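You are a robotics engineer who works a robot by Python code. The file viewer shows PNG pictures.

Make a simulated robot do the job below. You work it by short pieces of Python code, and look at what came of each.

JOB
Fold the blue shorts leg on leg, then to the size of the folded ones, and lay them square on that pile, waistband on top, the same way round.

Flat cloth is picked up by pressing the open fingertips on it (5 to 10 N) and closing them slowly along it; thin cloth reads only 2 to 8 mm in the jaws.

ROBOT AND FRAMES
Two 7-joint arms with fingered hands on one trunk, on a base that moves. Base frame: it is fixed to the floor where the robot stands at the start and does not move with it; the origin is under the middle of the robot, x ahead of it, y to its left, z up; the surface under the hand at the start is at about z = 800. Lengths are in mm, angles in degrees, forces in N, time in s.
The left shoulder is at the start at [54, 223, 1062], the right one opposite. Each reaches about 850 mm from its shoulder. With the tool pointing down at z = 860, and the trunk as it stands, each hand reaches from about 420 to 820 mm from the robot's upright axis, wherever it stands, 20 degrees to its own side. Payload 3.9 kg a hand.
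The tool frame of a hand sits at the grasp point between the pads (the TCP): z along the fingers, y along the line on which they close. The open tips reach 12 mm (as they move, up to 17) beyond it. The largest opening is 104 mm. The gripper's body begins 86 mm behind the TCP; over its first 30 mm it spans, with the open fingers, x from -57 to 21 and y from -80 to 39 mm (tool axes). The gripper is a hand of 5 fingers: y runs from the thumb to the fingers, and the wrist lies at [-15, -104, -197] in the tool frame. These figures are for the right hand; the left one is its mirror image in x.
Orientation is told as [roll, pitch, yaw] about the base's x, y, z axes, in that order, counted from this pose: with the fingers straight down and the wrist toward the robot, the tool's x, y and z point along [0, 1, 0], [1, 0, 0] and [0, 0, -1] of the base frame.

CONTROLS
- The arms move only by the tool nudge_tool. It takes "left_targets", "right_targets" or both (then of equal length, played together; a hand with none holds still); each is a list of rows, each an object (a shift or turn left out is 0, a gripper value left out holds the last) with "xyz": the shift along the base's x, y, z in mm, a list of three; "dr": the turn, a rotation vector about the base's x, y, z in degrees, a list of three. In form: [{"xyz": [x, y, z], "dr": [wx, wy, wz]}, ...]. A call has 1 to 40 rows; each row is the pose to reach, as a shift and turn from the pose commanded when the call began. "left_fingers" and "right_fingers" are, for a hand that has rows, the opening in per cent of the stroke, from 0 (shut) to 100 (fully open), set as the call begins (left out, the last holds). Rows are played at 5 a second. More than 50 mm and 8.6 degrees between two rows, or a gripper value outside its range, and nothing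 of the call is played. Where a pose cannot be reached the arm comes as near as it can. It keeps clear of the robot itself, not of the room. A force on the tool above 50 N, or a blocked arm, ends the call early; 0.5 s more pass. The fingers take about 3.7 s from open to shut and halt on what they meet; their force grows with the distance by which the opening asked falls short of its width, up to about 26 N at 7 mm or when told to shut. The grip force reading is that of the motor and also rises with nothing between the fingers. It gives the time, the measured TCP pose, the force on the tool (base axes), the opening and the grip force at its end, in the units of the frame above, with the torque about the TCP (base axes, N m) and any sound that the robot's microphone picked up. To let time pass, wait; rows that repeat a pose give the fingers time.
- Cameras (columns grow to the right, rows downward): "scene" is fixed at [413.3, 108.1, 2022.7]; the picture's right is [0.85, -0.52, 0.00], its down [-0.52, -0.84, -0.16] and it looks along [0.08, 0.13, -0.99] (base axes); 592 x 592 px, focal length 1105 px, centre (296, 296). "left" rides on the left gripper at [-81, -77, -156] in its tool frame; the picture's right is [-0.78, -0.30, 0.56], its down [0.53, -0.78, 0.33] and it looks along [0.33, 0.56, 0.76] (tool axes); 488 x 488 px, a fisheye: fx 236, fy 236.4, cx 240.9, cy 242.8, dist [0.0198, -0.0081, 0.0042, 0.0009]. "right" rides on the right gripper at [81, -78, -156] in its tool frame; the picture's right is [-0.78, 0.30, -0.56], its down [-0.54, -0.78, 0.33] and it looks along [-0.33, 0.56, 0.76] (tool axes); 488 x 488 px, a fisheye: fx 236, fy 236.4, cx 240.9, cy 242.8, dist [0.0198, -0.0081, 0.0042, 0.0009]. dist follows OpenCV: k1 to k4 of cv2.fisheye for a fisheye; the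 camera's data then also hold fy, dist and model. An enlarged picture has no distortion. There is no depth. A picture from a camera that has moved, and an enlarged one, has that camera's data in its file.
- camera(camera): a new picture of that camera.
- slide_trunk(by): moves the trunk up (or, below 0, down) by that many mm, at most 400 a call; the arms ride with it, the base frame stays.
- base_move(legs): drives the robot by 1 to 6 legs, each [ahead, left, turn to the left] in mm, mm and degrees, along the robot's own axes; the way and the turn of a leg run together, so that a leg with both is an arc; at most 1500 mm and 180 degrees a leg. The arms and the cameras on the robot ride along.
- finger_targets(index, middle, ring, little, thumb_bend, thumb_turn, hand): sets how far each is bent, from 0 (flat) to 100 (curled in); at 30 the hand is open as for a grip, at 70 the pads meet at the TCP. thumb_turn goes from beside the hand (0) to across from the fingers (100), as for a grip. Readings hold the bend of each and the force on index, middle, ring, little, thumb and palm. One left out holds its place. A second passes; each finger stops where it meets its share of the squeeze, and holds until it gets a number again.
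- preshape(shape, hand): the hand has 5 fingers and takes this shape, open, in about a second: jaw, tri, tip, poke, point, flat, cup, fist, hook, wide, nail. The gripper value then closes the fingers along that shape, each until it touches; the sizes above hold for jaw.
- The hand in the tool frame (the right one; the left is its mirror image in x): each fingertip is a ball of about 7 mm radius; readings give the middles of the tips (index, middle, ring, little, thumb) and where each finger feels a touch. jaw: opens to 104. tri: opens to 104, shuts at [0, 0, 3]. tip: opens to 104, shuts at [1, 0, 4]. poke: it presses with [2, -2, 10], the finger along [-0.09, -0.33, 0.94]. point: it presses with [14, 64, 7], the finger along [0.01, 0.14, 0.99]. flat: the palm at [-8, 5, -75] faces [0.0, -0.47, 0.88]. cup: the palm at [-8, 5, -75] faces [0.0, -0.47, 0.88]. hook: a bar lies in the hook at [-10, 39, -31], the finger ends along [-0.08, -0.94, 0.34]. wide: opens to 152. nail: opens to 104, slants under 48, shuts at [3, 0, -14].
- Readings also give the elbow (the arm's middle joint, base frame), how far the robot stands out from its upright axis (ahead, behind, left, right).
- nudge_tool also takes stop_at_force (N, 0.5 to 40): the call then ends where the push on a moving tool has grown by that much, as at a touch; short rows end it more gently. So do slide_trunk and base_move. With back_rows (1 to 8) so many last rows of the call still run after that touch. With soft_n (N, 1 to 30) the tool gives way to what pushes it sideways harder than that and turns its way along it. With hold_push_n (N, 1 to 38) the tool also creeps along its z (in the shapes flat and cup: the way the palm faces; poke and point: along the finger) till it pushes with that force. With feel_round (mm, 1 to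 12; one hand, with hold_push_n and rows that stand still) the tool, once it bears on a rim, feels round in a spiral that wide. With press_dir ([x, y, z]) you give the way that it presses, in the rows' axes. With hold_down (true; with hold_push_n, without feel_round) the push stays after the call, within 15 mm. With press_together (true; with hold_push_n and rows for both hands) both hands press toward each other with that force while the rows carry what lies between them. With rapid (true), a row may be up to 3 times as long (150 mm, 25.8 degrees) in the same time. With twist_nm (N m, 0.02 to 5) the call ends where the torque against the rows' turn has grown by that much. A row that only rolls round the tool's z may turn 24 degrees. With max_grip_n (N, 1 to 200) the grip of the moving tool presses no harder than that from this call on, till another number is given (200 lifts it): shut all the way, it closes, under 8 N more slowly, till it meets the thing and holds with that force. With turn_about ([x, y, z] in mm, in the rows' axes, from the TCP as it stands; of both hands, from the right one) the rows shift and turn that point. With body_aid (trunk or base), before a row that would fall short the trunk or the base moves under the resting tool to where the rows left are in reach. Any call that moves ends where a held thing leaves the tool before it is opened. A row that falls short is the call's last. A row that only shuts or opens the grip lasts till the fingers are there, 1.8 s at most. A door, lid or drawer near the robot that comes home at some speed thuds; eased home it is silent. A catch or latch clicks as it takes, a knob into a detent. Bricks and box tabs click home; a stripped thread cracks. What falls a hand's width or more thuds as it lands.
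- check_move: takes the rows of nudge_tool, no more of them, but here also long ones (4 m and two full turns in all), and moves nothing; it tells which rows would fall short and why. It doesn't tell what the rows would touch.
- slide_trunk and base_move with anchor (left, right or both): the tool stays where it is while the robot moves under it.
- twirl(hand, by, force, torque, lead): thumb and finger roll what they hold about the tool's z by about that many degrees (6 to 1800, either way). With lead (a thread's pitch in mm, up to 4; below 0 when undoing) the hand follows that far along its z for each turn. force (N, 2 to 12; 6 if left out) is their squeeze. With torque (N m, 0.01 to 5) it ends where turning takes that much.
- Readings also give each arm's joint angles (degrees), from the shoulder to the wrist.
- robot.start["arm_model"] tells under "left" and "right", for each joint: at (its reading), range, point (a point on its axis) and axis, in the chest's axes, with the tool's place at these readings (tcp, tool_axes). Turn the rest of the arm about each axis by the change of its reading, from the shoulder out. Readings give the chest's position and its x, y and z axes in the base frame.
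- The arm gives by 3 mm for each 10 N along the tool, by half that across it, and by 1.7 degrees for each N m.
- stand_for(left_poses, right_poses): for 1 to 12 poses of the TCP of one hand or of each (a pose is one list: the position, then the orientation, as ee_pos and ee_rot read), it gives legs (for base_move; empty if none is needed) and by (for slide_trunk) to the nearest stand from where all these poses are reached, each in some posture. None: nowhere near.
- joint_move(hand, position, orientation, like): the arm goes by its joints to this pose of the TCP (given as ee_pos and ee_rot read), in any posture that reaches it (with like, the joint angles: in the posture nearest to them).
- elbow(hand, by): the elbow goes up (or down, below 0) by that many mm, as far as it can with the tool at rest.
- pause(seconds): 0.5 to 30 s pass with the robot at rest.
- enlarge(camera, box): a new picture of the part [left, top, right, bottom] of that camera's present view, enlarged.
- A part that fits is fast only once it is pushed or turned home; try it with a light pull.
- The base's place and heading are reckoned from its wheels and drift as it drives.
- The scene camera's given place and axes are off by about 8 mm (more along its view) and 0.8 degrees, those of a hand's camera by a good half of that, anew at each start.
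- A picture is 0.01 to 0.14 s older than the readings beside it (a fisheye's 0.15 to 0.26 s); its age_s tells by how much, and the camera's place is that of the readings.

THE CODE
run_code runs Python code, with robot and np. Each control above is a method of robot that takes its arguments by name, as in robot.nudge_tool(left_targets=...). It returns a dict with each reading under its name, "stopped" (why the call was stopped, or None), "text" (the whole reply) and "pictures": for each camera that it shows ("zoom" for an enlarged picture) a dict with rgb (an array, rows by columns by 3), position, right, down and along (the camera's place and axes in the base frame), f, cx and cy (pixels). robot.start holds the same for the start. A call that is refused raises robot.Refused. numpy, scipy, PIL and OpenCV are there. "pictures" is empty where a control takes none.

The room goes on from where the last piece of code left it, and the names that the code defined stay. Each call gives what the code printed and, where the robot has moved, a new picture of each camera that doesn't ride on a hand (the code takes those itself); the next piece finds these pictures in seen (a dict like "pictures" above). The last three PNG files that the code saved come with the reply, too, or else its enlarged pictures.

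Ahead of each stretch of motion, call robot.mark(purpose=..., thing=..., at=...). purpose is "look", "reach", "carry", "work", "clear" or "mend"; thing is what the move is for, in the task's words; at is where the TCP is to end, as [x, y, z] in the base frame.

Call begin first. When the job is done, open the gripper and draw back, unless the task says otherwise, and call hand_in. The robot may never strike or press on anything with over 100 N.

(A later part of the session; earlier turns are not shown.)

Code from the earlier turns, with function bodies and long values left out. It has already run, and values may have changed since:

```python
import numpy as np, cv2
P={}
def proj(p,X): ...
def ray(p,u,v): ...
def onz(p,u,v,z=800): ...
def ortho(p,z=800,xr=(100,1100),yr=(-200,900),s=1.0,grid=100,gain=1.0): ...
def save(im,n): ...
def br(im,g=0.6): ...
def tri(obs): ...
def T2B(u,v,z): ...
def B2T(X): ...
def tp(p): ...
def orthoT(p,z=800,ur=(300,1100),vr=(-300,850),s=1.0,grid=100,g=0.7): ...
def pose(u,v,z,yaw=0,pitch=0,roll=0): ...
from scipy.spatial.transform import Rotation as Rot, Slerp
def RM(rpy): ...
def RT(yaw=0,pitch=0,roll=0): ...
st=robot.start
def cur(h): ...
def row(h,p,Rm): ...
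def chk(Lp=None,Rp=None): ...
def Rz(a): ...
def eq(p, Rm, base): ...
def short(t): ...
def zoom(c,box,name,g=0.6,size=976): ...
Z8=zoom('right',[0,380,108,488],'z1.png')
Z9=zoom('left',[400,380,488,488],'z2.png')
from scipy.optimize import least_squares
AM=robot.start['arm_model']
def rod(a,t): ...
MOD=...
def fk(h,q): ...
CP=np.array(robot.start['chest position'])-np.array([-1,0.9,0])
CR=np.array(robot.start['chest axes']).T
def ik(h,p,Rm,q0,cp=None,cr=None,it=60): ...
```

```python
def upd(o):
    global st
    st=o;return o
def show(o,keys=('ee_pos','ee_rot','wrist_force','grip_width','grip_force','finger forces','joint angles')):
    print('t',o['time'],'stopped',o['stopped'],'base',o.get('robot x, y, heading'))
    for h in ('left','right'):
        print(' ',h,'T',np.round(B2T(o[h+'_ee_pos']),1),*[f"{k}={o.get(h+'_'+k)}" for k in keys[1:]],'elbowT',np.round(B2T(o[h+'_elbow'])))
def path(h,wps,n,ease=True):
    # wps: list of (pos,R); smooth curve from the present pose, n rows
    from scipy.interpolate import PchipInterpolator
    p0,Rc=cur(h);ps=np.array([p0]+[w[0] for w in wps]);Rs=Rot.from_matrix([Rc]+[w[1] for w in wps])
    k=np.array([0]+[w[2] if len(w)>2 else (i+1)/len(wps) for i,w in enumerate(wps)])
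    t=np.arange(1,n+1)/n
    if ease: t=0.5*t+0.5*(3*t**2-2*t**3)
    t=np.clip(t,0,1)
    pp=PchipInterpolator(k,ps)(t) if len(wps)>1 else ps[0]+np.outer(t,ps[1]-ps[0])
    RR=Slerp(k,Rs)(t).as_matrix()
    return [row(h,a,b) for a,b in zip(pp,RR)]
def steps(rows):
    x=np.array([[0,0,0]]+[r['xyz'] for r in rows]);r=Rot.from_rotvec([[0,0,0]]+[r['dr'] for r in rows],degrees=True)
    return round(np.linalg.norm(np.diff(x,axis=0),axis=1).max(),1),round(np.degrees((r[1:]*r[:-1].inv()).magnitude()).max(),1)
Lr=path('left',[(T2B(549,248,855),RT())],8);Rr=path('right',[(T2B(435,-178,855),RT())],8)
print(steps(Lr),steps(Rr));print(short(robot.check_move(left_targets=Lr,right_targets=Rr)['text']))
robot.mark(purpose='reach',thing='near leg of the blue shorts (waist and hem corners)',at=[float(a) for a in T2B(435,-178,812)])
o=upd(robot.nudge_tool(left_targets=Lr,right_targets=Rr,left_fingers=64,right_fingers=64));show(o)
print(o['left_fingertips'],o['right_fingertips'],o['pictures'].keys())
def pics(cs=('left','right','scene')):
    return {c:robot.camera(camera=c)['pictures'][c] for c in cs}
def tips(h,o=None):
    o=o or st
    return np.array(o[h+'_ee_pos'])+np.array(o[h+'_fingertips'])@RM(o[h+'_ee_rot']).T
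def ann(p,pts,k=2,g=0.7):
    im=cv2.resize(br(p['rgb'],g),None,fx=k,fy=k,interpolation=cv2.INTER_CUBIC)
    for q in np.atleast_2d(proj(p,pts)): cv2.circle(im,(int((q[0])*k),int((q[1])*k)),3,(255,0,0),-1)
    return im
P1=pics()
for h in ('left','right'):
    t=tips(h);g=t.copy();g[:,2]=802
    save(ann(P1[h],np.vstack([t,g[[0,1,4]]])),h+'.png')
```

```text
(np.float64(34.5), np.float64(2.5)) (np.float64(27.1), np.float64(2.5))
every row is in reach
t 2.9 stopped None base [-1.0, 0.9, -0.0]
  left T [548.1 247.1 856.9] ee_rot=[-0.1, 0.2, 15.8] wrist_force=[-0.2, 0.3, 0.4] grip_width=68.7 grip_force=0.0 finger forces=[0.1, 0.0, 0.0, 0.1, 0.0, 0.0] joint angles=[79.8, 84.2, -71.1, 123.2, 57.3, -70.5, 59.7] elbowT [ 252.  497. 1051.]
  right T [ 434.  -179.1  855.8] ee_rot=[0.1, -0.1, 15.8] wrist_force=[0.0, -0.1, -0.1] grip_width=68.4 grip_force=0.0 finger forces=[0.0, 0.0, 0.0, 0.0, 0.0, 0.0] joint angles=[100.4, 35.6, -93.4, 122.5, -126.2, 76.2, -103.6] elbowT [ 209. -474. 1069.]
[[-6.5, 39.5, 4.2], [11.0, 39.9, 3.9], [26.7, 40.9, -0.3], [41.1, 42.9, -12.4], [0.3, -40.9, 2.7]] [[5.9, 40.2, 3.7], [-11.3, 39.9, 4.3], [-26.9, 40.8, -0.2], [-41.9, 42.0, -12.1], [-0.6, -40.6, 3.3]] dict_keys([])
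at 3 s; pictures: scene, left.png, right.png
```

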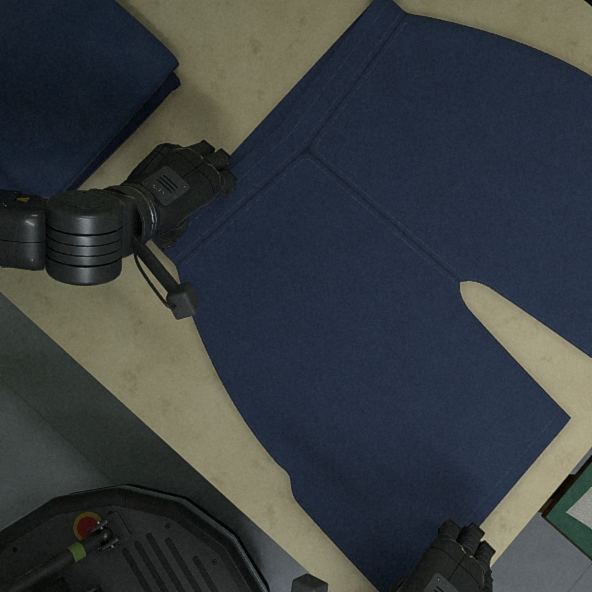

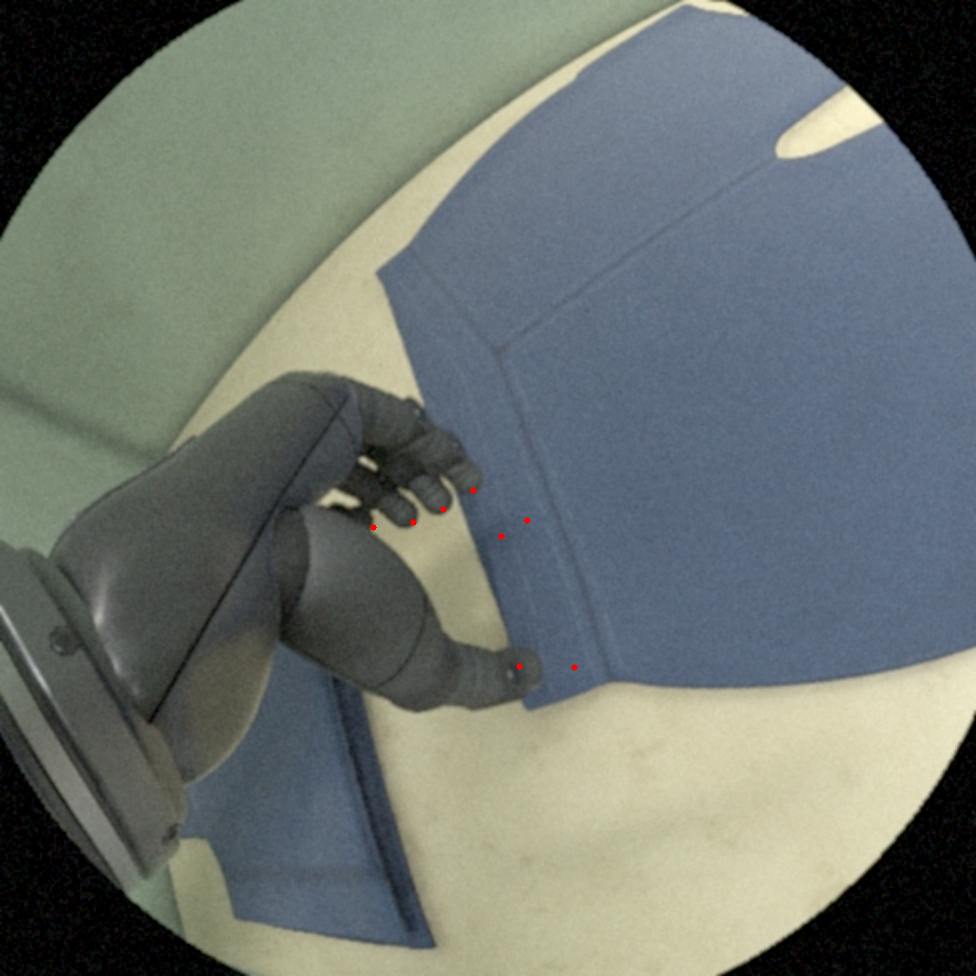

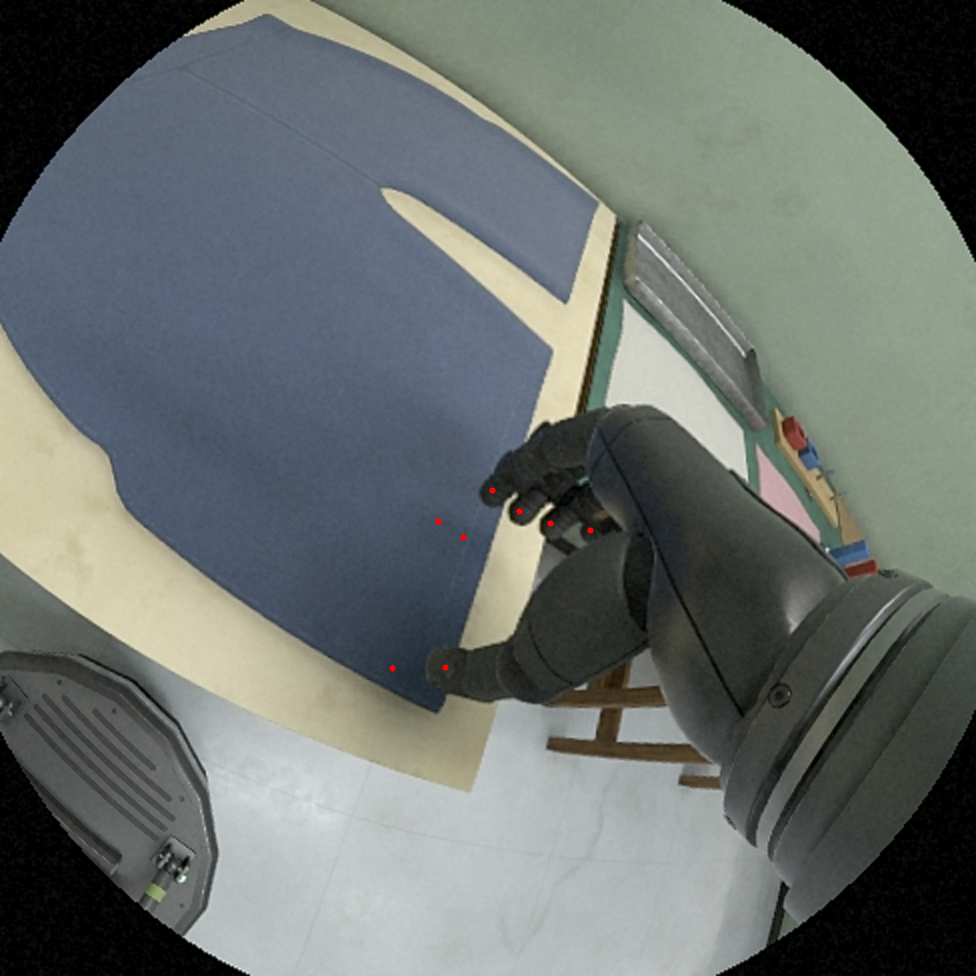

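```python
ks=592/976
OBS=[]
def add(c,p,d,k):
    for n,(u,v) in d.items(): OBS.append((c,p,n,u*k,v*k))
add('left',P['left'],dict(W1=(644,660),B1=(682,636),T=(566,482),C=(699,318),I1=(811,229),I2=(762,209),H2=(609,167),TF=(609,153),PC=(627,831)),.5)
add('right',P['right'],dict(W2=(122,120),T=(70,224),C=(253,290),I1=(408,379),I2=(418,333),H2=(447,206),H1=(368,652),TN=(401,695),TF=(467,209)),.5)
add('left',P1['left'],dict(W1=(528,711),B1=(613,682),T=(499,349),C=(776,153),W2=(376,272),H2=(684,5),PC=(436,947)),.5)
add('right',P1['right'],dict(H1=(439,713),I1=(553,351),I2=(567,303),H2=(599,203),C=(381,190),W2=(265,14),TN=(471,792),T=(190,68)),.5)
add('scene',P['scene'],dict(W1=(250,394),B1=(291,438),T=(510,247),C=(758,466),I1=(941,689),PC=(25,412)),ks)
tl,tr=tips('left'),tips('right')
KN=[('left',P1['left'],tl[0],469/2,478/2),('left',P1['left'],tl[1],436/2,498/2),('left',P1['left'],tl[2],403/2,512/2),('left',P1['left'],tl[4],526/2,667/2),
    ('right',P1['right'],tr[0],493/2,492/2),('right',P1['right'],tr[1],521/2,511/2),('right',P1['right'],tr[4],443/2,668/2)]
names=sorted({o[2] for o in OBS})
def corr(p,x):
    q=dict(p);M=np.array([p['right'],p['down'],p['along']]).T
    q['position']=p['position']+M@x[:3];M2=M@Rot.from_rotvec(x[3:6],degrees=True).as_matrix()
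    q['right'],q['down'],q['along']=M2.T;return q
CI={'left':0,'right':1,'scene':2}
def res(x):
    r=[];X=x[19:].reshape(-1,3)
    for c,p,n,u,v in OBS: r+=list((proj(corr(p,x[6*CI[c]:]),X[names.index(n)])-[u,v])/0.6)
    for c,p,Y,u,v in KN: r+=list((proj(corr(p,x[6*CI[c]:]),Y)-[u,v])/1.5)
    for c,s in zip(range(3),(1,1,1.8)): r+=list(x[6*c:6*c+3]/(3*s))+list(x[6*c+3:6*c+6]/(0.35*s))
    for i,n in enumerate(names):
        if n!='PC': r.append((X[i,2]-x[18]-(0 if n[0]=='T' and len(n)>1 else 2.5))/1.5)
    return np.array(r)
X0=[onz(*[ (o[1],o[3],o[4]) for o in OBS if o[2]==n][0]) for n in names]
sol=least_squares(res,np.r_[np.zeros(18),800,np.ravel(X0)],loss='soft_l1')
CAL={c:sol.x[6*i:6*i+6] for c,i in CI.items()}
print({c:np.round(v,2) for c,v in CAL.items()},'table z',sol.x[18],np.sqrt(np.mean(sol.fun**2)))
PT={n:B2T(X) for n,X in zip(names,sol.x[19:].reshape(-1,3))}
for n in names: print(n,np.round(PT[n],1))
def pics(cs=('left','right','scene')):
    return {c:corr(robot.camera(camera=c)['pictures'][c],CAL[c]) for c in cs}
zp=corr(robot.enlarge(camera='scene',box=[0,0,260,260])['pictures']['zoom'],CAL['scene'])
save(cv2.resize(br(zp['rgb']),(976,976),interpolation=cv2.INTER_CUBIC),'z1.png')
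zl=corr(robot.enlarge(camera='left',box=[80,320,248,488])['pictures']['zoom'],CAL['left'])
save(cv2.resize(br(zl['rgb']),(976,976),interpolation=cv2.INTER_CUBIC),'z2.png')
```

```text
{'left': array([ 2.43,  5.16, 11.39, -0.  , -0.04,  0.27]), 'right': array([-0.18, -2.3 , -3.59, -0.2 ,  0.02, -0.18]), 'scene': array([ 0.27,  0.9 , -2.56, -0.61, -0.07,  0.21])} table z 804.722099377767 1.1937180775558838
B1 [492.7 232.8 807. ]
C [691.8 -15.1 806.9]
H1 [ 381.2 -207.6  807.4]
H2 [1005.4 -200.8  808.3]
I1 [ 659.8 -203.8  805. ]
I2 [ 728.3 -202.1  807. ]
PC [384.6 380.4 803.4]
T [691.8 211.6 806.1]
TF [1037.1 -235.8  804.9]
TN [ 348.4 -242.   804.5]
W1 [496.5 273.8 808.1]
W2 [887.2 276.2 808.9]
at 3 s; pictures: z1.png, z2.png
```

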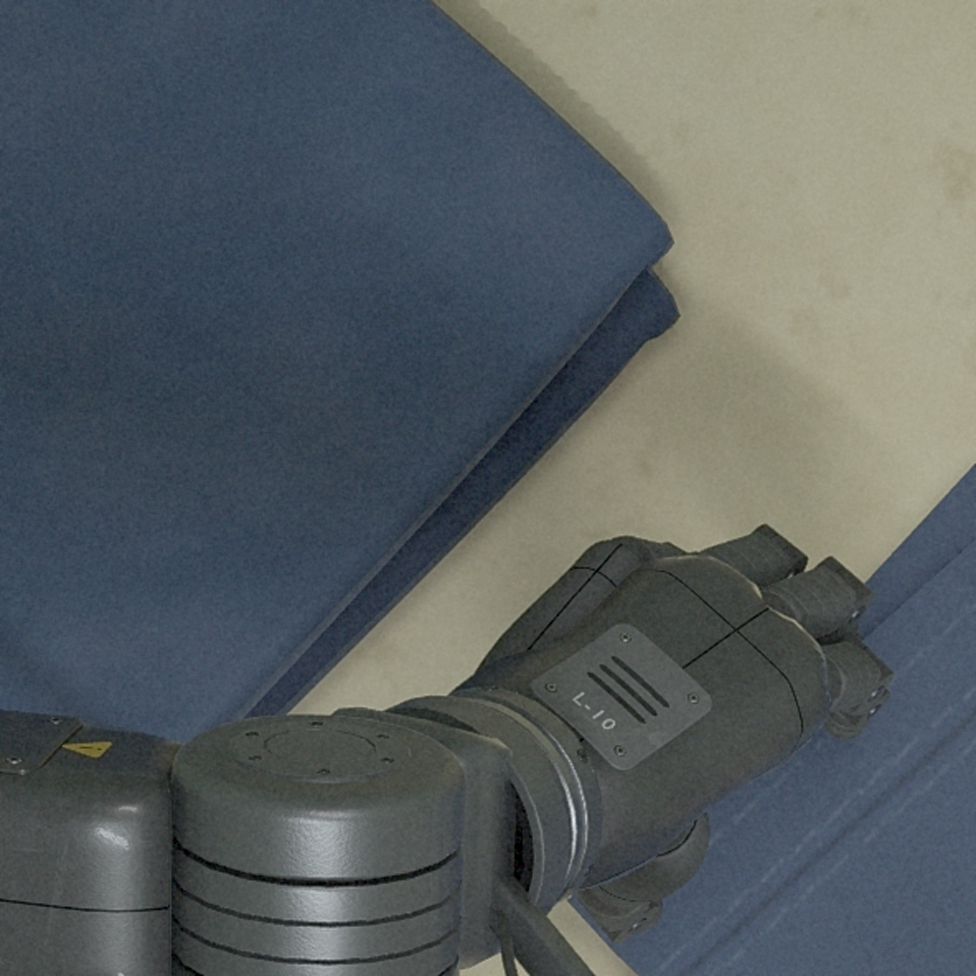

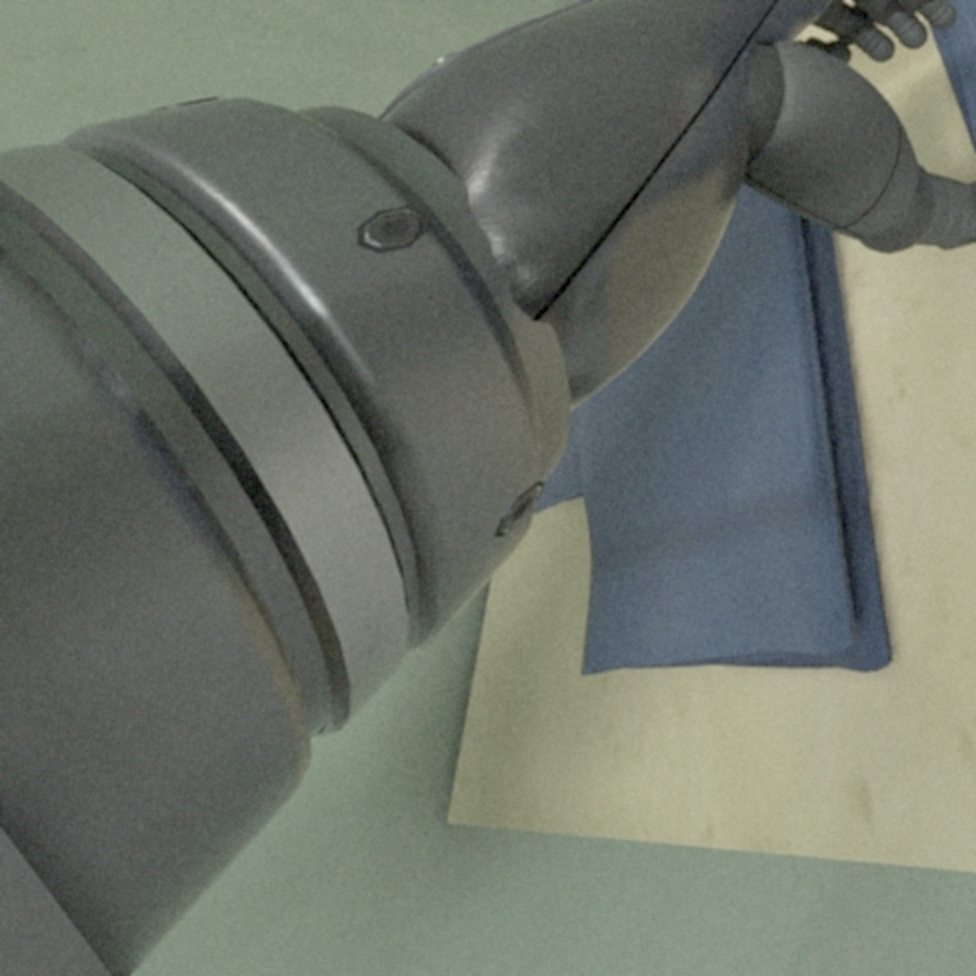

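```python
Lr=path('left',[(T2B(546,246,825),RT())],3);Rr=path('right',[(T2B(433,-177,825),RT())],3)
o=upd(robot.nudge_tool(left_targets=Lr,right_targets=Rr));show(o)
Z=[{'xyz':[0,0,0]}]
o=upd(robot.nudge_tool(left_targets=Z*7,right_targets=Z*7,hold_push_n=7));show(o);print(o['text'])
```

```text
t 3.9 stopped None base [-1.0, 0.9, -0.0]
  left T [545.4 245.9 825.3] ee_rot=[0.2, -0.1, 16.3] wrist_force=[0.2, 0.3, 0.4] grip_width=68.7 grip_force=0.2 finger forces=[0.0, 0.0, 0.0, 0.0, 0.0, 0.0] joint angles=[75.8, 83.9, -73.4, 123.7, 51.6, -67.1, 63.8] elbowT [ 253.  497. 1046.]
  right T [ 432.6 -176.4  825.4] ee_rot=[0.1, -0.1, 16.4] wrist_force=[-0.1, -0.1, 0.1] grip_width=68.4 grip_force=0.0 finger forces=[0.1, 0.1, 0.1, 0.0, 0.0, 0.0] joint angles=[97.0, 35.2, -95.7, 122.2, -131.1, 74.5, -102.4] elbowT [ 211. -472. 1051.]
t 5.8 stopped None base [-1.0, 0.9, -0.0]
  left T [546.4 245.8 813.9] ee_rot=[0.1, -0.5, 16.2] wrist_force=[0.9, -0.3, 7.4] grip_width=54.2 grip_force=1.2 finger forces=[0.0, 0.0, 0.1, 0.0, 0.0, 0.0] joint angles=[74.2, 83.6, -74.2, 123.1, 49.3, -65.2, 65.0] elbowT [ 253.  495. 1044.]
  right T [ 433.6 -176.2  813.3] ee_rot=[0.1, -0.3, 16.4] wrist_force=[-0.1, 0.0, 8.3] grip_width=59.4 grip_force=3.4 finger forces=[0.0, 0.0, 0.0, 0.0, 0.0, 0.0] joint angles=[95.4, 34.9, -96.6, 121.5, -133.3, 73.6, -102.0] elbowT [ 211. -471. 1043.]
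time: 5.8
left_ee_pos: [457.5, 386.9, 813.9]
left_ee_rot: [0.1, -0.5, 16.2]
left_wrist_force: [0.9, -0.3, 7.4]
left_mean force: [0.37, 0.1, 3.39]
left_ft_torque: [0.01, -0.15, -0.04]
left_grip_width: 54.2
left_grip_force: 1.2
left_shape: jaw
left_bend: [48.0, 49.0, 53.0, 53.0, 50.0, 100.0]
left_finger forces: [0.0, 0.0, 0.1, 0.0, 0.0, 0.0]
left_fingertips: [[-6.7, 33.8, 4.5], [10.5, 34.5, 4.1], [28.2, 29.0, 0.4], [41.6, 31.5, -12.3], [0.0, -33.7, 2.5]]
left_joint angles: [74.2, 83.6, -74.2, 123.1, 49.3, -65.2, 65.0]
left_elbow: [107.0, 546.0, 1044.1]
right_ee_pos: [465.4, -49.8, 813.3]
right_ee_rot: [0.1, -0.3, 16.4]
right_wrist_force: [-0.1, 0.0, 8.3]
right_mean force: [-0.02, -0.22, 3.3]
right_ft_torque: [-0.01, 0.07, 0.0]
right_grip_width: 59.4
right_grip_force: 3.4
right_shape: jaw
right_bend: [47.0, 47.0, 49.0, 49.0, 47.0, 100.0]
right_finger forces: [0.0, 0.0, 0.0, 0.0, 0.0, 0.0]
right_fingertips: [[5.5, 37.2, 4.3], [-10.5, 38.3, 4.2], [-27.0, 34.9, 0.4], [-42.6, 37.1, -11.8], [-0.3, -34.9, 2.7]]
right_joint angles: [95.4, 34.9, -96.6, 121.5, -133.3, 73.6, -102.0]
right_elbow: [333.0, -394.0, 1043.0]
left joints allow a turn about the tool's z of: [220.0, -110.0]
right joints allow a turn about the tool's z of: [300.0, -40.0]
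trunk travel left (down, up): [-185.0, 207.0]
robot x, y, heading: [-1.0, 0.9, -0.0]
stands out: [540.0, 420.0, 620.0, 460.0]
chest position: [14.2, 0.9, 1067.3]
chest axes: [[0.9884, -0.0002, -0.1522], [0.0001, 1.0, -0.0008], [0.1522, 0.0008, 0.9884]]
at 6 s; pictures: scene
```

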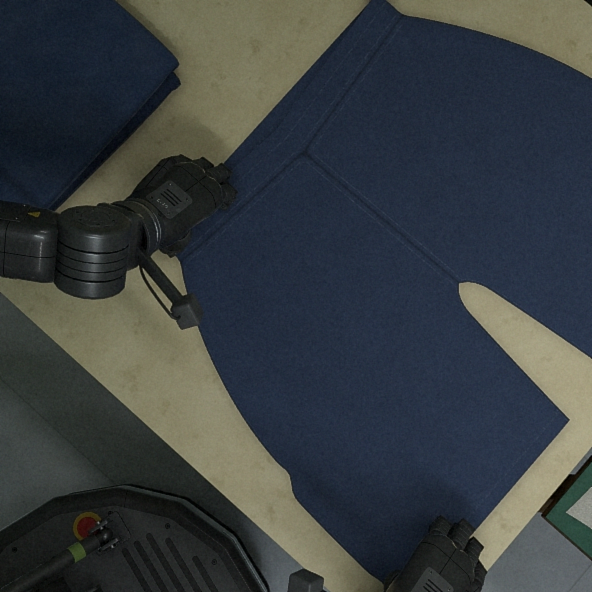

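```python
robot.mark(purpose='work',thing='pinch the near leg of the blue shorts',at=st['right_ee_pos'])
o=upd(robot.nudge_tool(left_targets=Z*12,right_targets=Z*12,left_fingers=0,right_fingers=0,hold_push_n=7));show(o)
print(o['left_fingertips'],o['right_fingertips'])
a=zoom('left',[170,200,330,360],'z1.png');b=zoom('right',[160,200,320,360],'z2.png')
```

```text
t 8.7 stopped None base [-1.0, 0.9, -0.0]
  left T [546.6 245.3 814.3] ee_rot=[0.0, -0.6, 16.2] wrist_force=[1.4, -1.5, 7.1] grip_width=11.0 grip_force=26.1 finger forces=[0.0, 0.0, 0.1, 0.0, 0.1, 0.0] joint angles=[74.1, 83.6, -74.0, 123.2, 49.3, -65.2, 65.0] elbowT [ 253.  495. 1043.]
  right T [ 433.  -175.2  813.6] ee_rot=[0.2, -0.6, 16.6] wrist_force=[0.5, 1.8, 6.8] grip_width=10.7 grip_force=26.2 finger forces=[0.0, 0.0, 0.1, 0.0, 0.0, 0.0] joint angles=[95.4, 35.0, -96.6, 121.8, -133.7, 73.5, -101.8] elbowT [ 211. -471. 1043.]
[[-5.9, 13.8, 3.6], [11.3, 13.5, 4.1], [27.1, 6.7, 1.0], [42.7, 9.2, -11.9], [-3.0, -2.0, -1.8]] [[4.5, 14.9, 4.0], [-12.1, 10.4, 2.9], [-27.7, 8.3, 1.6], [-41.9, 8.6, -11.1], [2.8, 1.5, -3.2]]
at 9 s; pictures: scene, z1.png, z2.png
```

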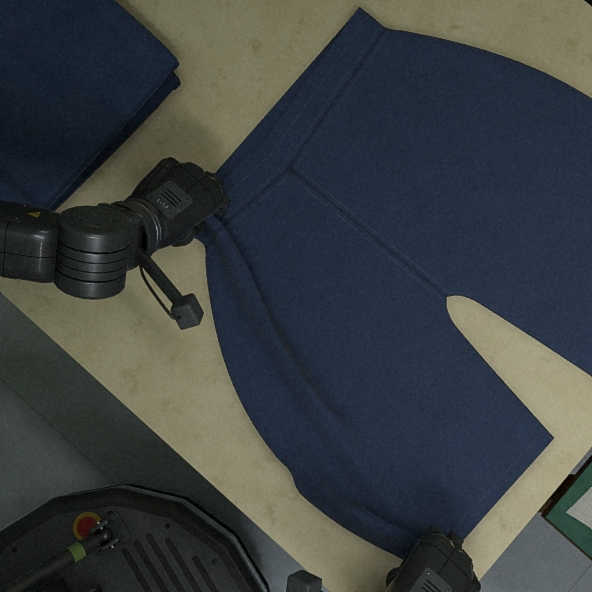

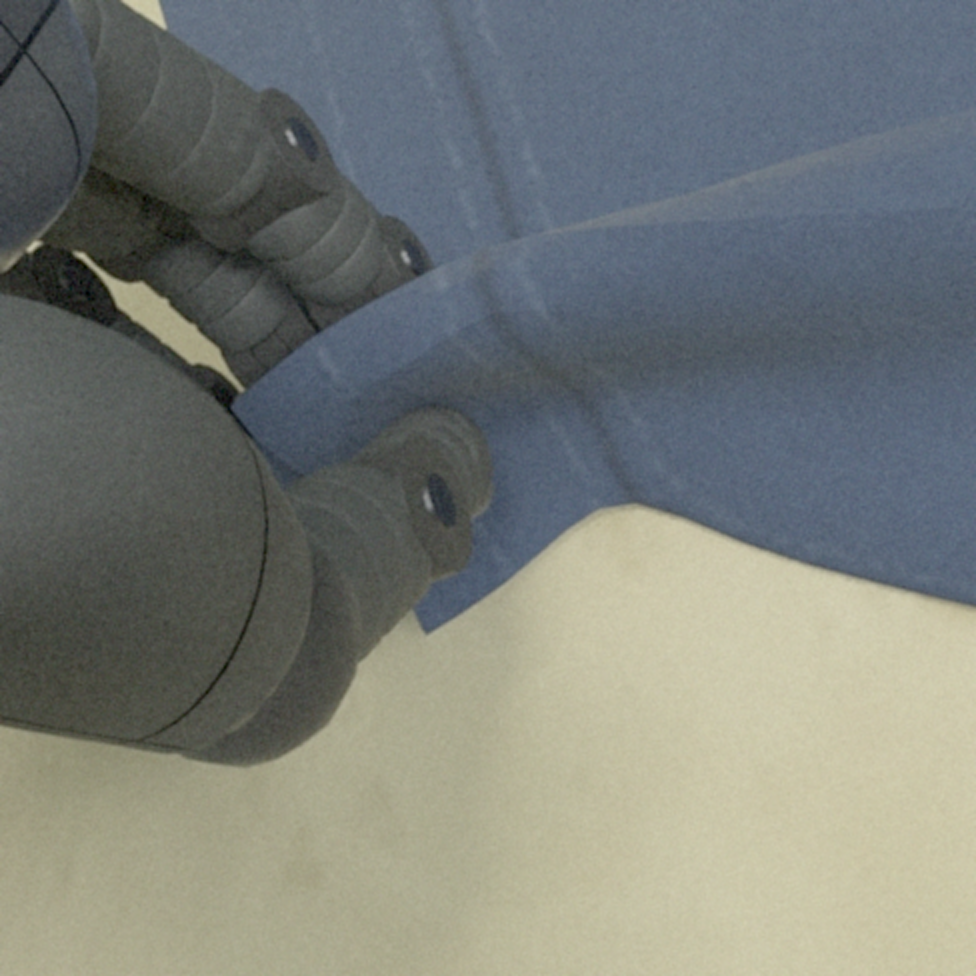

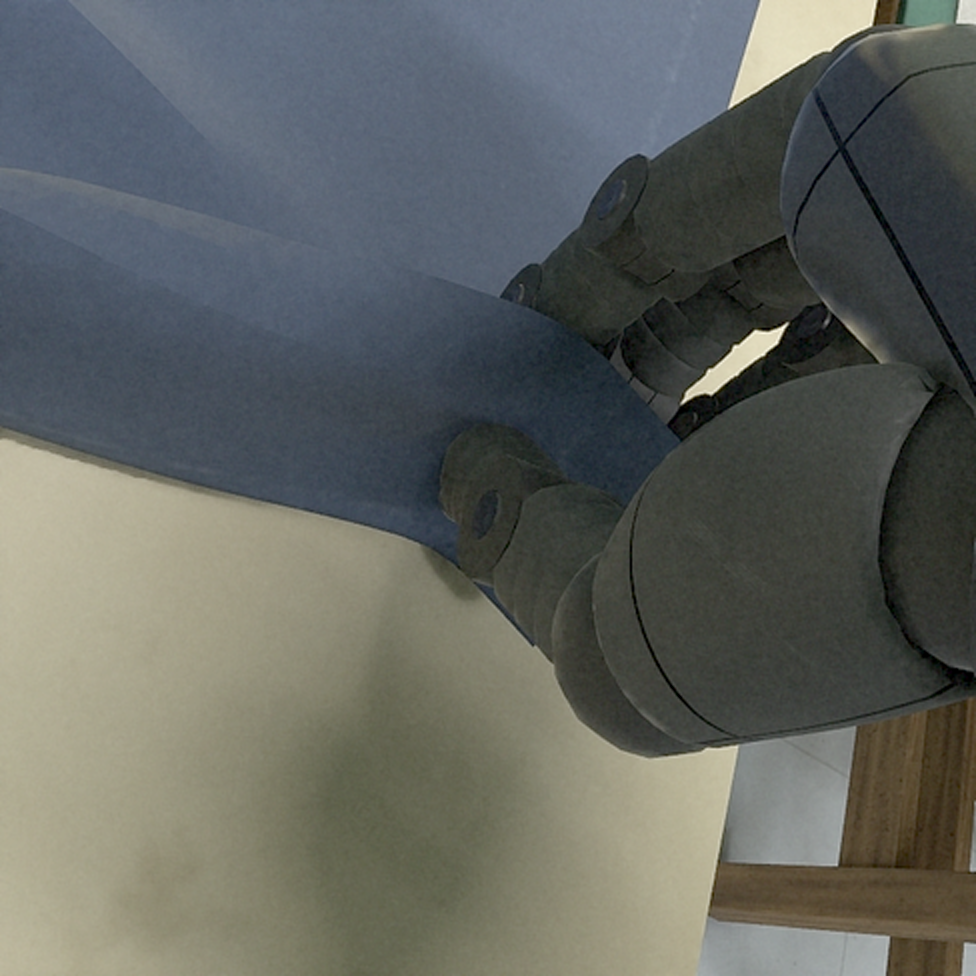

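```python
Lr=path('left',[(T2B(535,246,840),RT(0,-3),0.25),(T2B(432,246,868),RT(0,-18),1)],10)
Rr=path('right',[(T2B(425,-176,852),RT(0,-3),0.25),(T2B(334,-176,925),RT(0,-15),1)],10)
print(steps(Lr),steps(Rr));t=short(robot.check_move(left_targets=Lr,right_targets=Rr)['text']);print(t)
if 'every row' in t:
    robot.mark(purpose='work',thing='fold the blue shorts leg on leg: lift the near leg and draw the shorts nearer',at=[float(a) for a in T2B(334,-176,925)])
    o=upd(robot.nudge_tool(left_targets=Lr,right_targets=Rr));show(o)
    P2=pics()
    for h in ('left','right'): save(ann(P2[h],tips(h)),h+'.png')
    save(orthoT(P2['scene'],z=802),'a.png')
```

```text
(np.float64(18.2), np.float64(2.5)) (np.float64(19.4), np.float64(2.0))
left hand would fall short: row 7, 8, 9, 10 (row 7: joint 4 at its end (1 is at the shoulder); short by 4.0 mm and 0.0 degrees; the last pose is in reach with the trunk moved by 100.0 mm; with body_aid the robot looks for a place from which the rows are in reach)
right hand would fall short: row 8, 9, 10 (row 8: joint 4 at its end (1 is at the shoulder); short by 4.0 mm and 0.0 degrees; the last pose is in reach with the trunk moved by 100.0 mm; with body_aid the robot looks for a place from which the rows are in reach)
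at 9 s; pictures: scene
```

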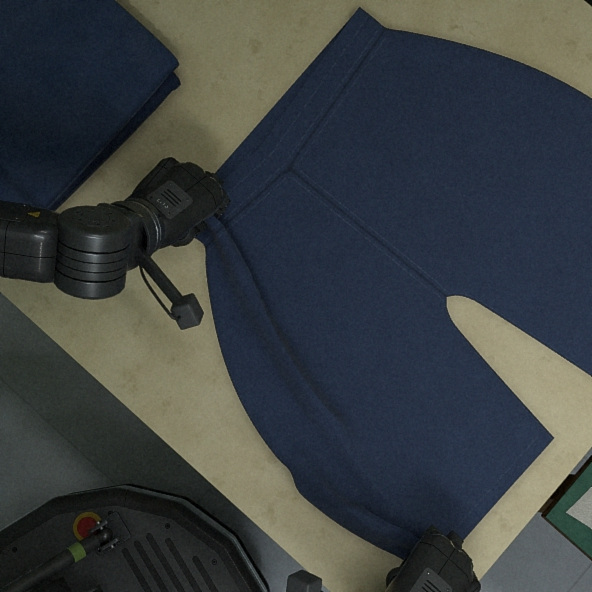

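```python
Lr=path('left',[(T2B(535,246,840),RT(0,3),0.25),(T2B(432,246,868),RT(0,15),1)],10)
Rr=path('right',[(T2B(425,-176,852),RT(0,3),0.25),(T2B(334,-176,925),RT(0,10),1)],10)
print(steps(Lr),steps(Rr));t=short(robot.check_move(left_targets=Lr,right_targets=Rr)['text']);print(t)
if 'every row' in t:
    robot.mark(purpose='work',thing='fold the blue shorts leg on leg: lift the near leg and draw the shorts nearer',at=[float(a) for a in T2B(334,-176,925)])
    o=upd(robot.nudge_tool(left_targets=Lr,right_targets=Rr));show(o)
    P2=pics()
    for h in ('left','right'): save(ann(P2[h],tips(h)),h+'.png')
    save(orthoT(P2['scene'],z=802),'a.png')
```

```text
(np.float64(18.2), np.float64(2.0)) (np.float64(19.4), np.float64(1.5))
every row is in reach
t 11.3 stopped None base [-1.0, 0.9, -0.0]
  left T [431.1 246.3 863.9] ee_rot=[0.0, 15.3, 15.9] wrist_force=[0.6, -1.3, -0.5] grip_width=6.4 grip_force=26.2 finger forces=[0.1, 0.0, 0.0, 0.0, 0.1, 0.0] joint angles=[79.5, 91.8, -66.1, 135.7, 74.9, -82.0, 60.8] elbowT [ 213.  512. 1067.]
  right T [ 334.2 -176.9  920.7] ee_rot=[-0.5, 10.5, 15.6] wrist_force=[0.3, 1.5, -0.8] grip_width=5.5 grip_force=26.1 finger forces=[0.0, 0.0, 0.0, 0.0, 0.0, 0.0] joint angles=[109.3, 38.7, -84.3, 133.2, -101.8, 88.6, -100.9] elbowT [ 191. -483. 1113.]
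at 11 s; pictures: scene, left.png, right.png, a.png
```

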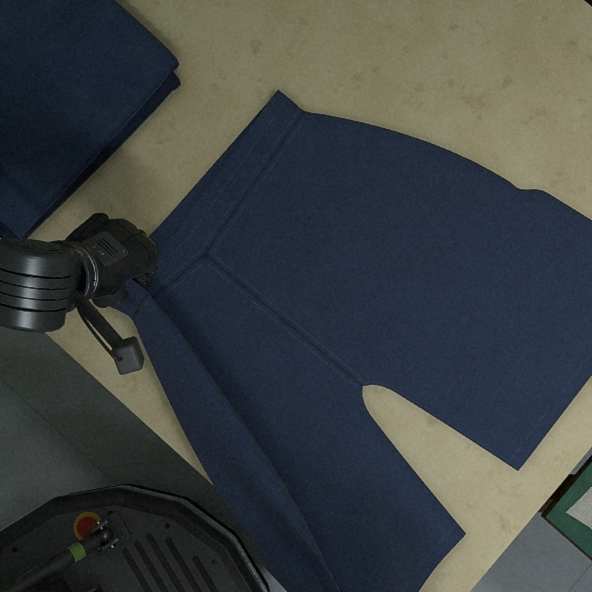

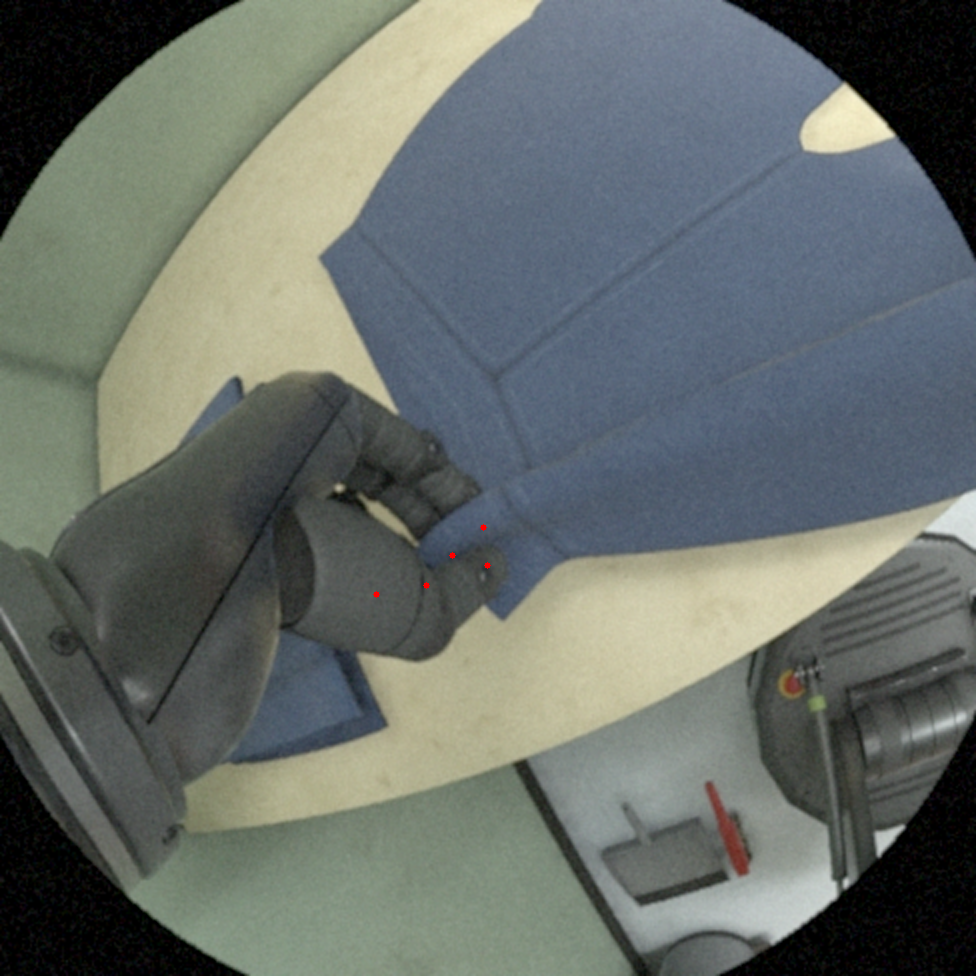

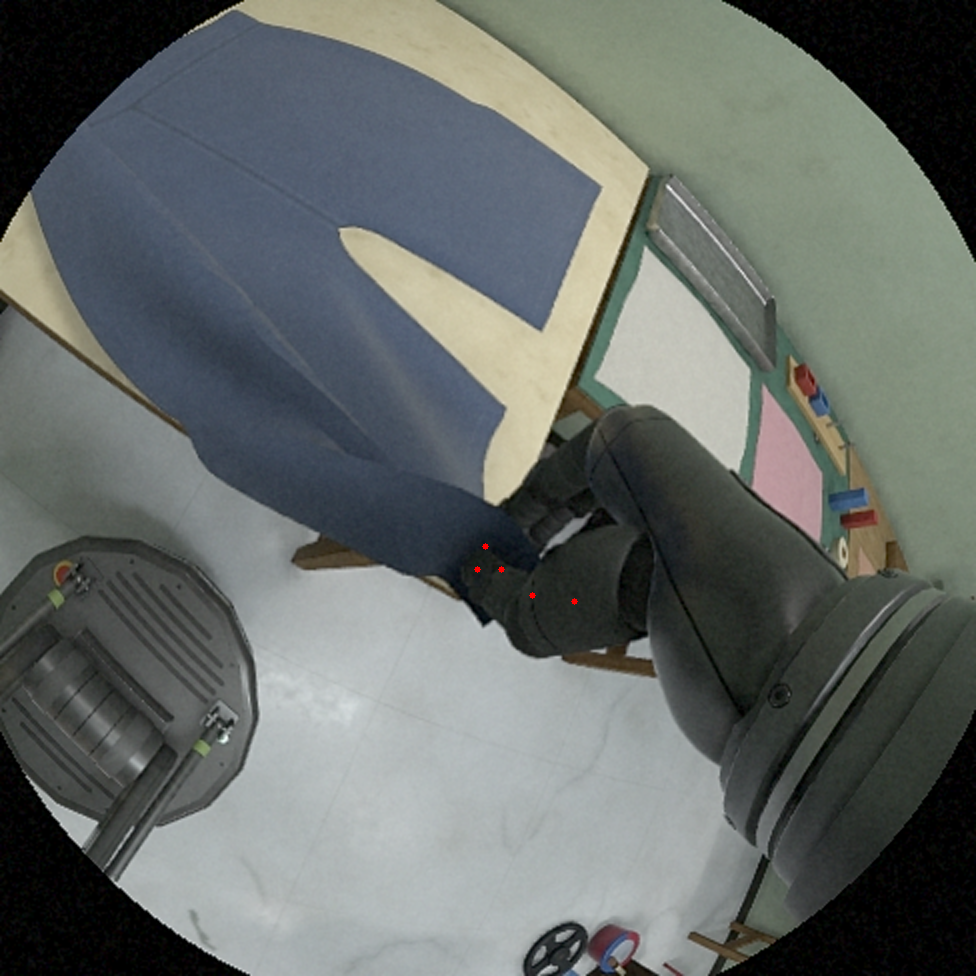

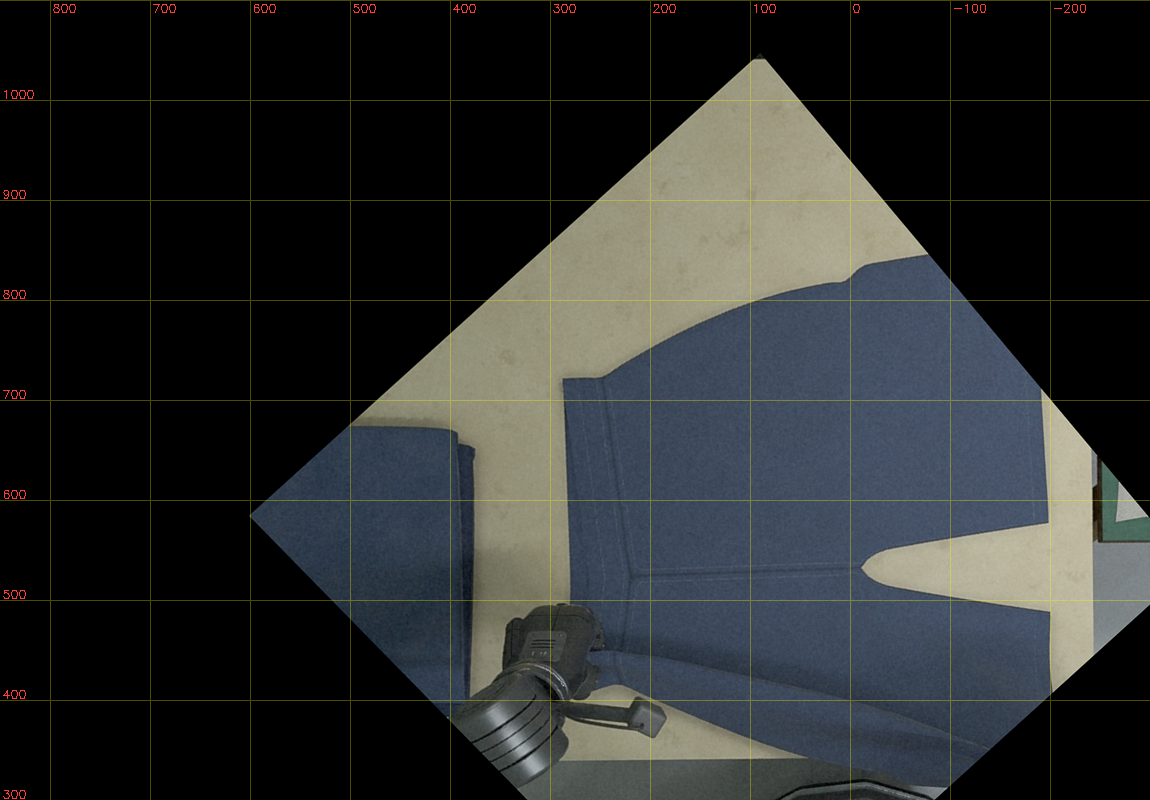

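```python
save(orthoT(P2['right'],z=0,ur=(-300,700),vr=(-500,900),s=0.7,g=0.5),'a.png')
za=corr(zoom('right',[0,130,240,370],'z1.png',g=0.5),CAL['right'])
zb=corr(zoom('left',[250,330,440,488],'z2.png',g=0.6),CAL['left'])
print(B2T(P2['right']['position']))
print('leg foot',B2T(onz(P2['right'],292/2,560/2,0)))
print('H2',B2T(onz(P2['right'],601/2,187/2,803)),'I2',B2T(onz(P2['right'],543/2,331/2,803)),'C',B2T(onz(P2['right'],338/2,230/2,803)))
```

```text
[ 287.35237754  -91.14144285 1090.67009615]
leg foot [ 385.13394082 -194.97213601    0.        ]
H2 [ 862.38005056 -181.87623107  803.        ] I2 [ 582.08786468 -198.30629721  803.        ] C [532.73725362 -11.51571198 803.        ]
at 12 s; pictures: a.png, z1.png, z2.png
```

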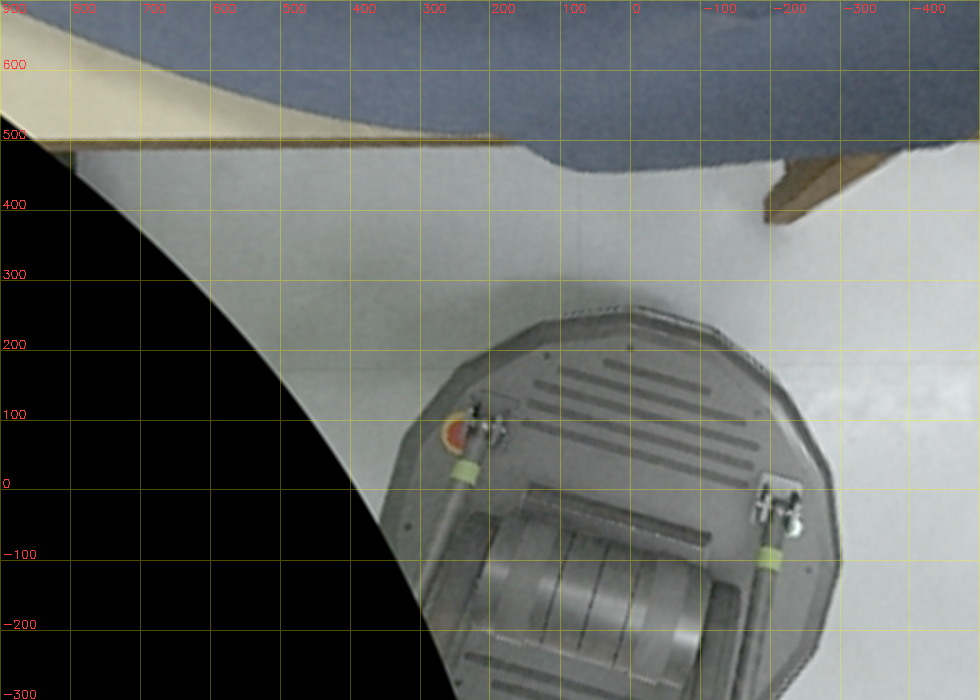

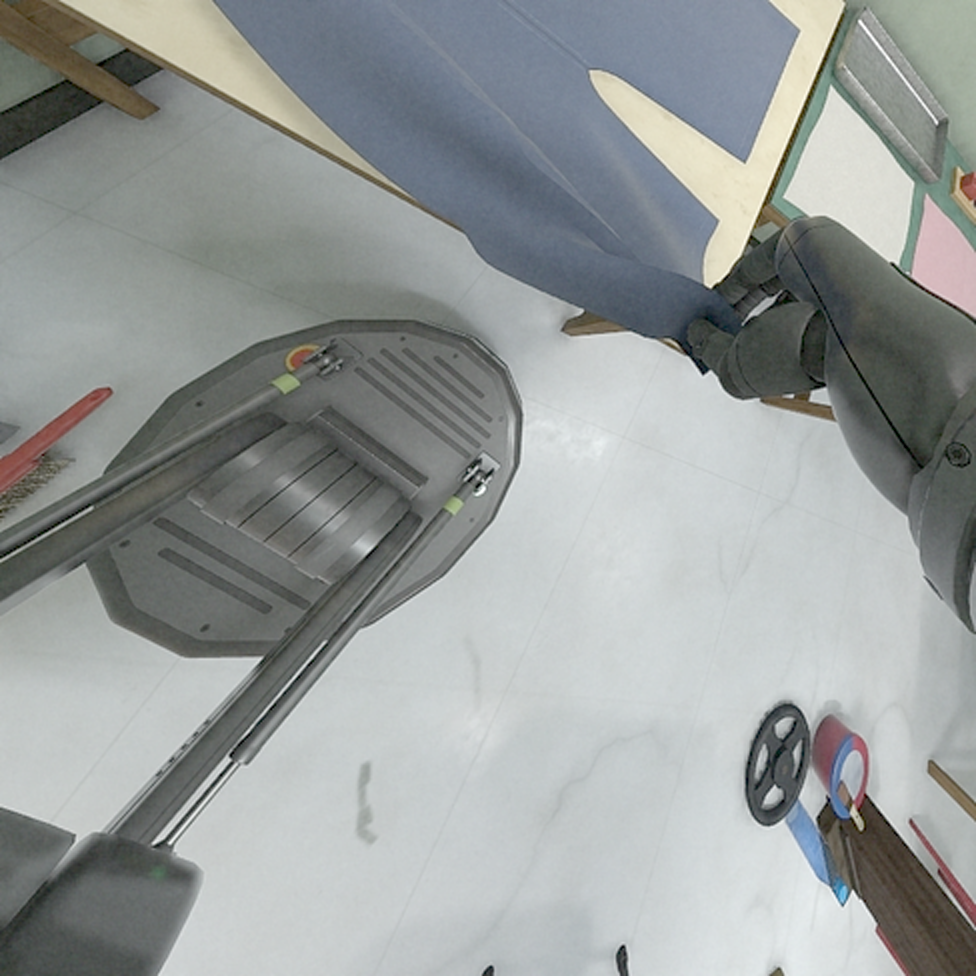

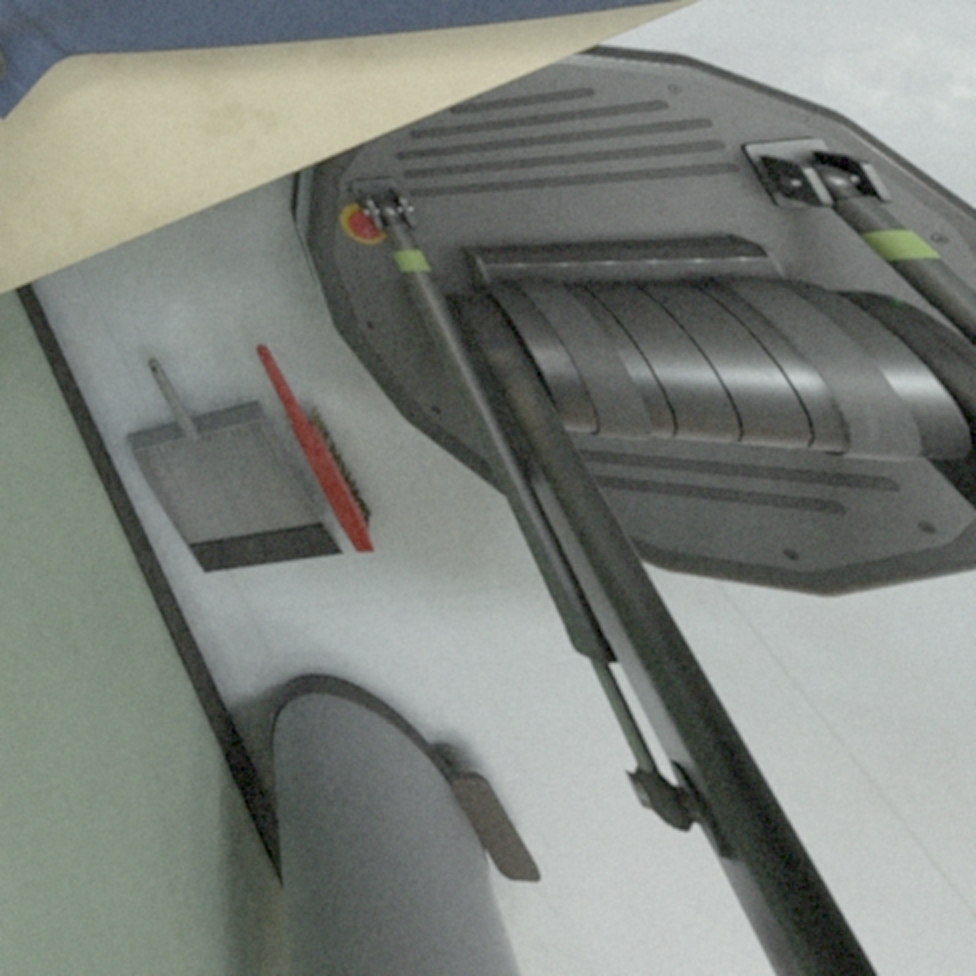

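```python
Lr=path('left',[(T2B(472,248,893),RT(0,16),0.5),(T2B(535,250,902),RT(0,17),1)],9)
Rr=path('right',[(T2B(432,-172,988),RT(0,12),0.5),(T2B(556,-166,1008),RT(0,15),1)],9)
print(steps(Lr),steps(Rr));t=short(robot.check_move(left_targets=Lr,right_targets=Rr)['text']);print(t)
base=(135,70,0)
print(short(chk([eq(T2B(535,250,902),RT(0,17),base),eq(T2B(650,255,830),RT(0,25),base),eq(T2B(750,255,835),RT(0,5),base)],
  [eq(T2B(556,-166,1008),RT(0,15),base),eq(T2B(785,-157,830),RT(0,25),base),eq(T2B(885,-152,835),RT(0,0),base)])))
if 'every row' in t:
    robot.mark(purpose='work',thing='fold the blue shorts leg on leg',at=[float(a) for a in T2B(556,-166,1008)])
    o=upd(robot.nudge_tool(left_targets=Lr,right_targets=Rr));show(o)
    P3=pics()
    for h in ('left','right'): save(ann(P3[h],tips(h)),h+'.png')
```

```text
(np.float64(15.9), np.float64(0.3)) (np.float64(32.6), np.float64(0.8))
every row is in reach
every row is in reach
t 14.9 stopped None base [-1.0, 0.9, -0.0]
  left T [535.3 250.7 900.8] ee_rot=[0.1, 17.0, 16.2] wrist_force=[0.7, -1.5, -0.2] grip_width=3.2 grip_force=26.0 finger forces=[0.1, 0.0, 0.1, 0.0, 0.0, 0.1] joint angles=[83.3, 76.6, -61.2, 111.6, 76.3, -91.1, 48.4] elbowT [ 288.  477. 1048.]
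  right T [ 555.5 -166.6 1008.2] ee_rot=[0.2, 15.2, 16.2] wrist_force=[-0.3, 0.8, -0.9] grip_width=5.2 grip_force=25.8 finger forces=[0.1, 0.0, 0.0, 0.0, 0.0, 0.1] joint angles=[113.3, 12.8, -82.7, 69.2, -94.5, 88.1, -139.1] elbowT [ 275. -367. 1147.]
at 15 s; pictures: scene, left.png, right.png
```

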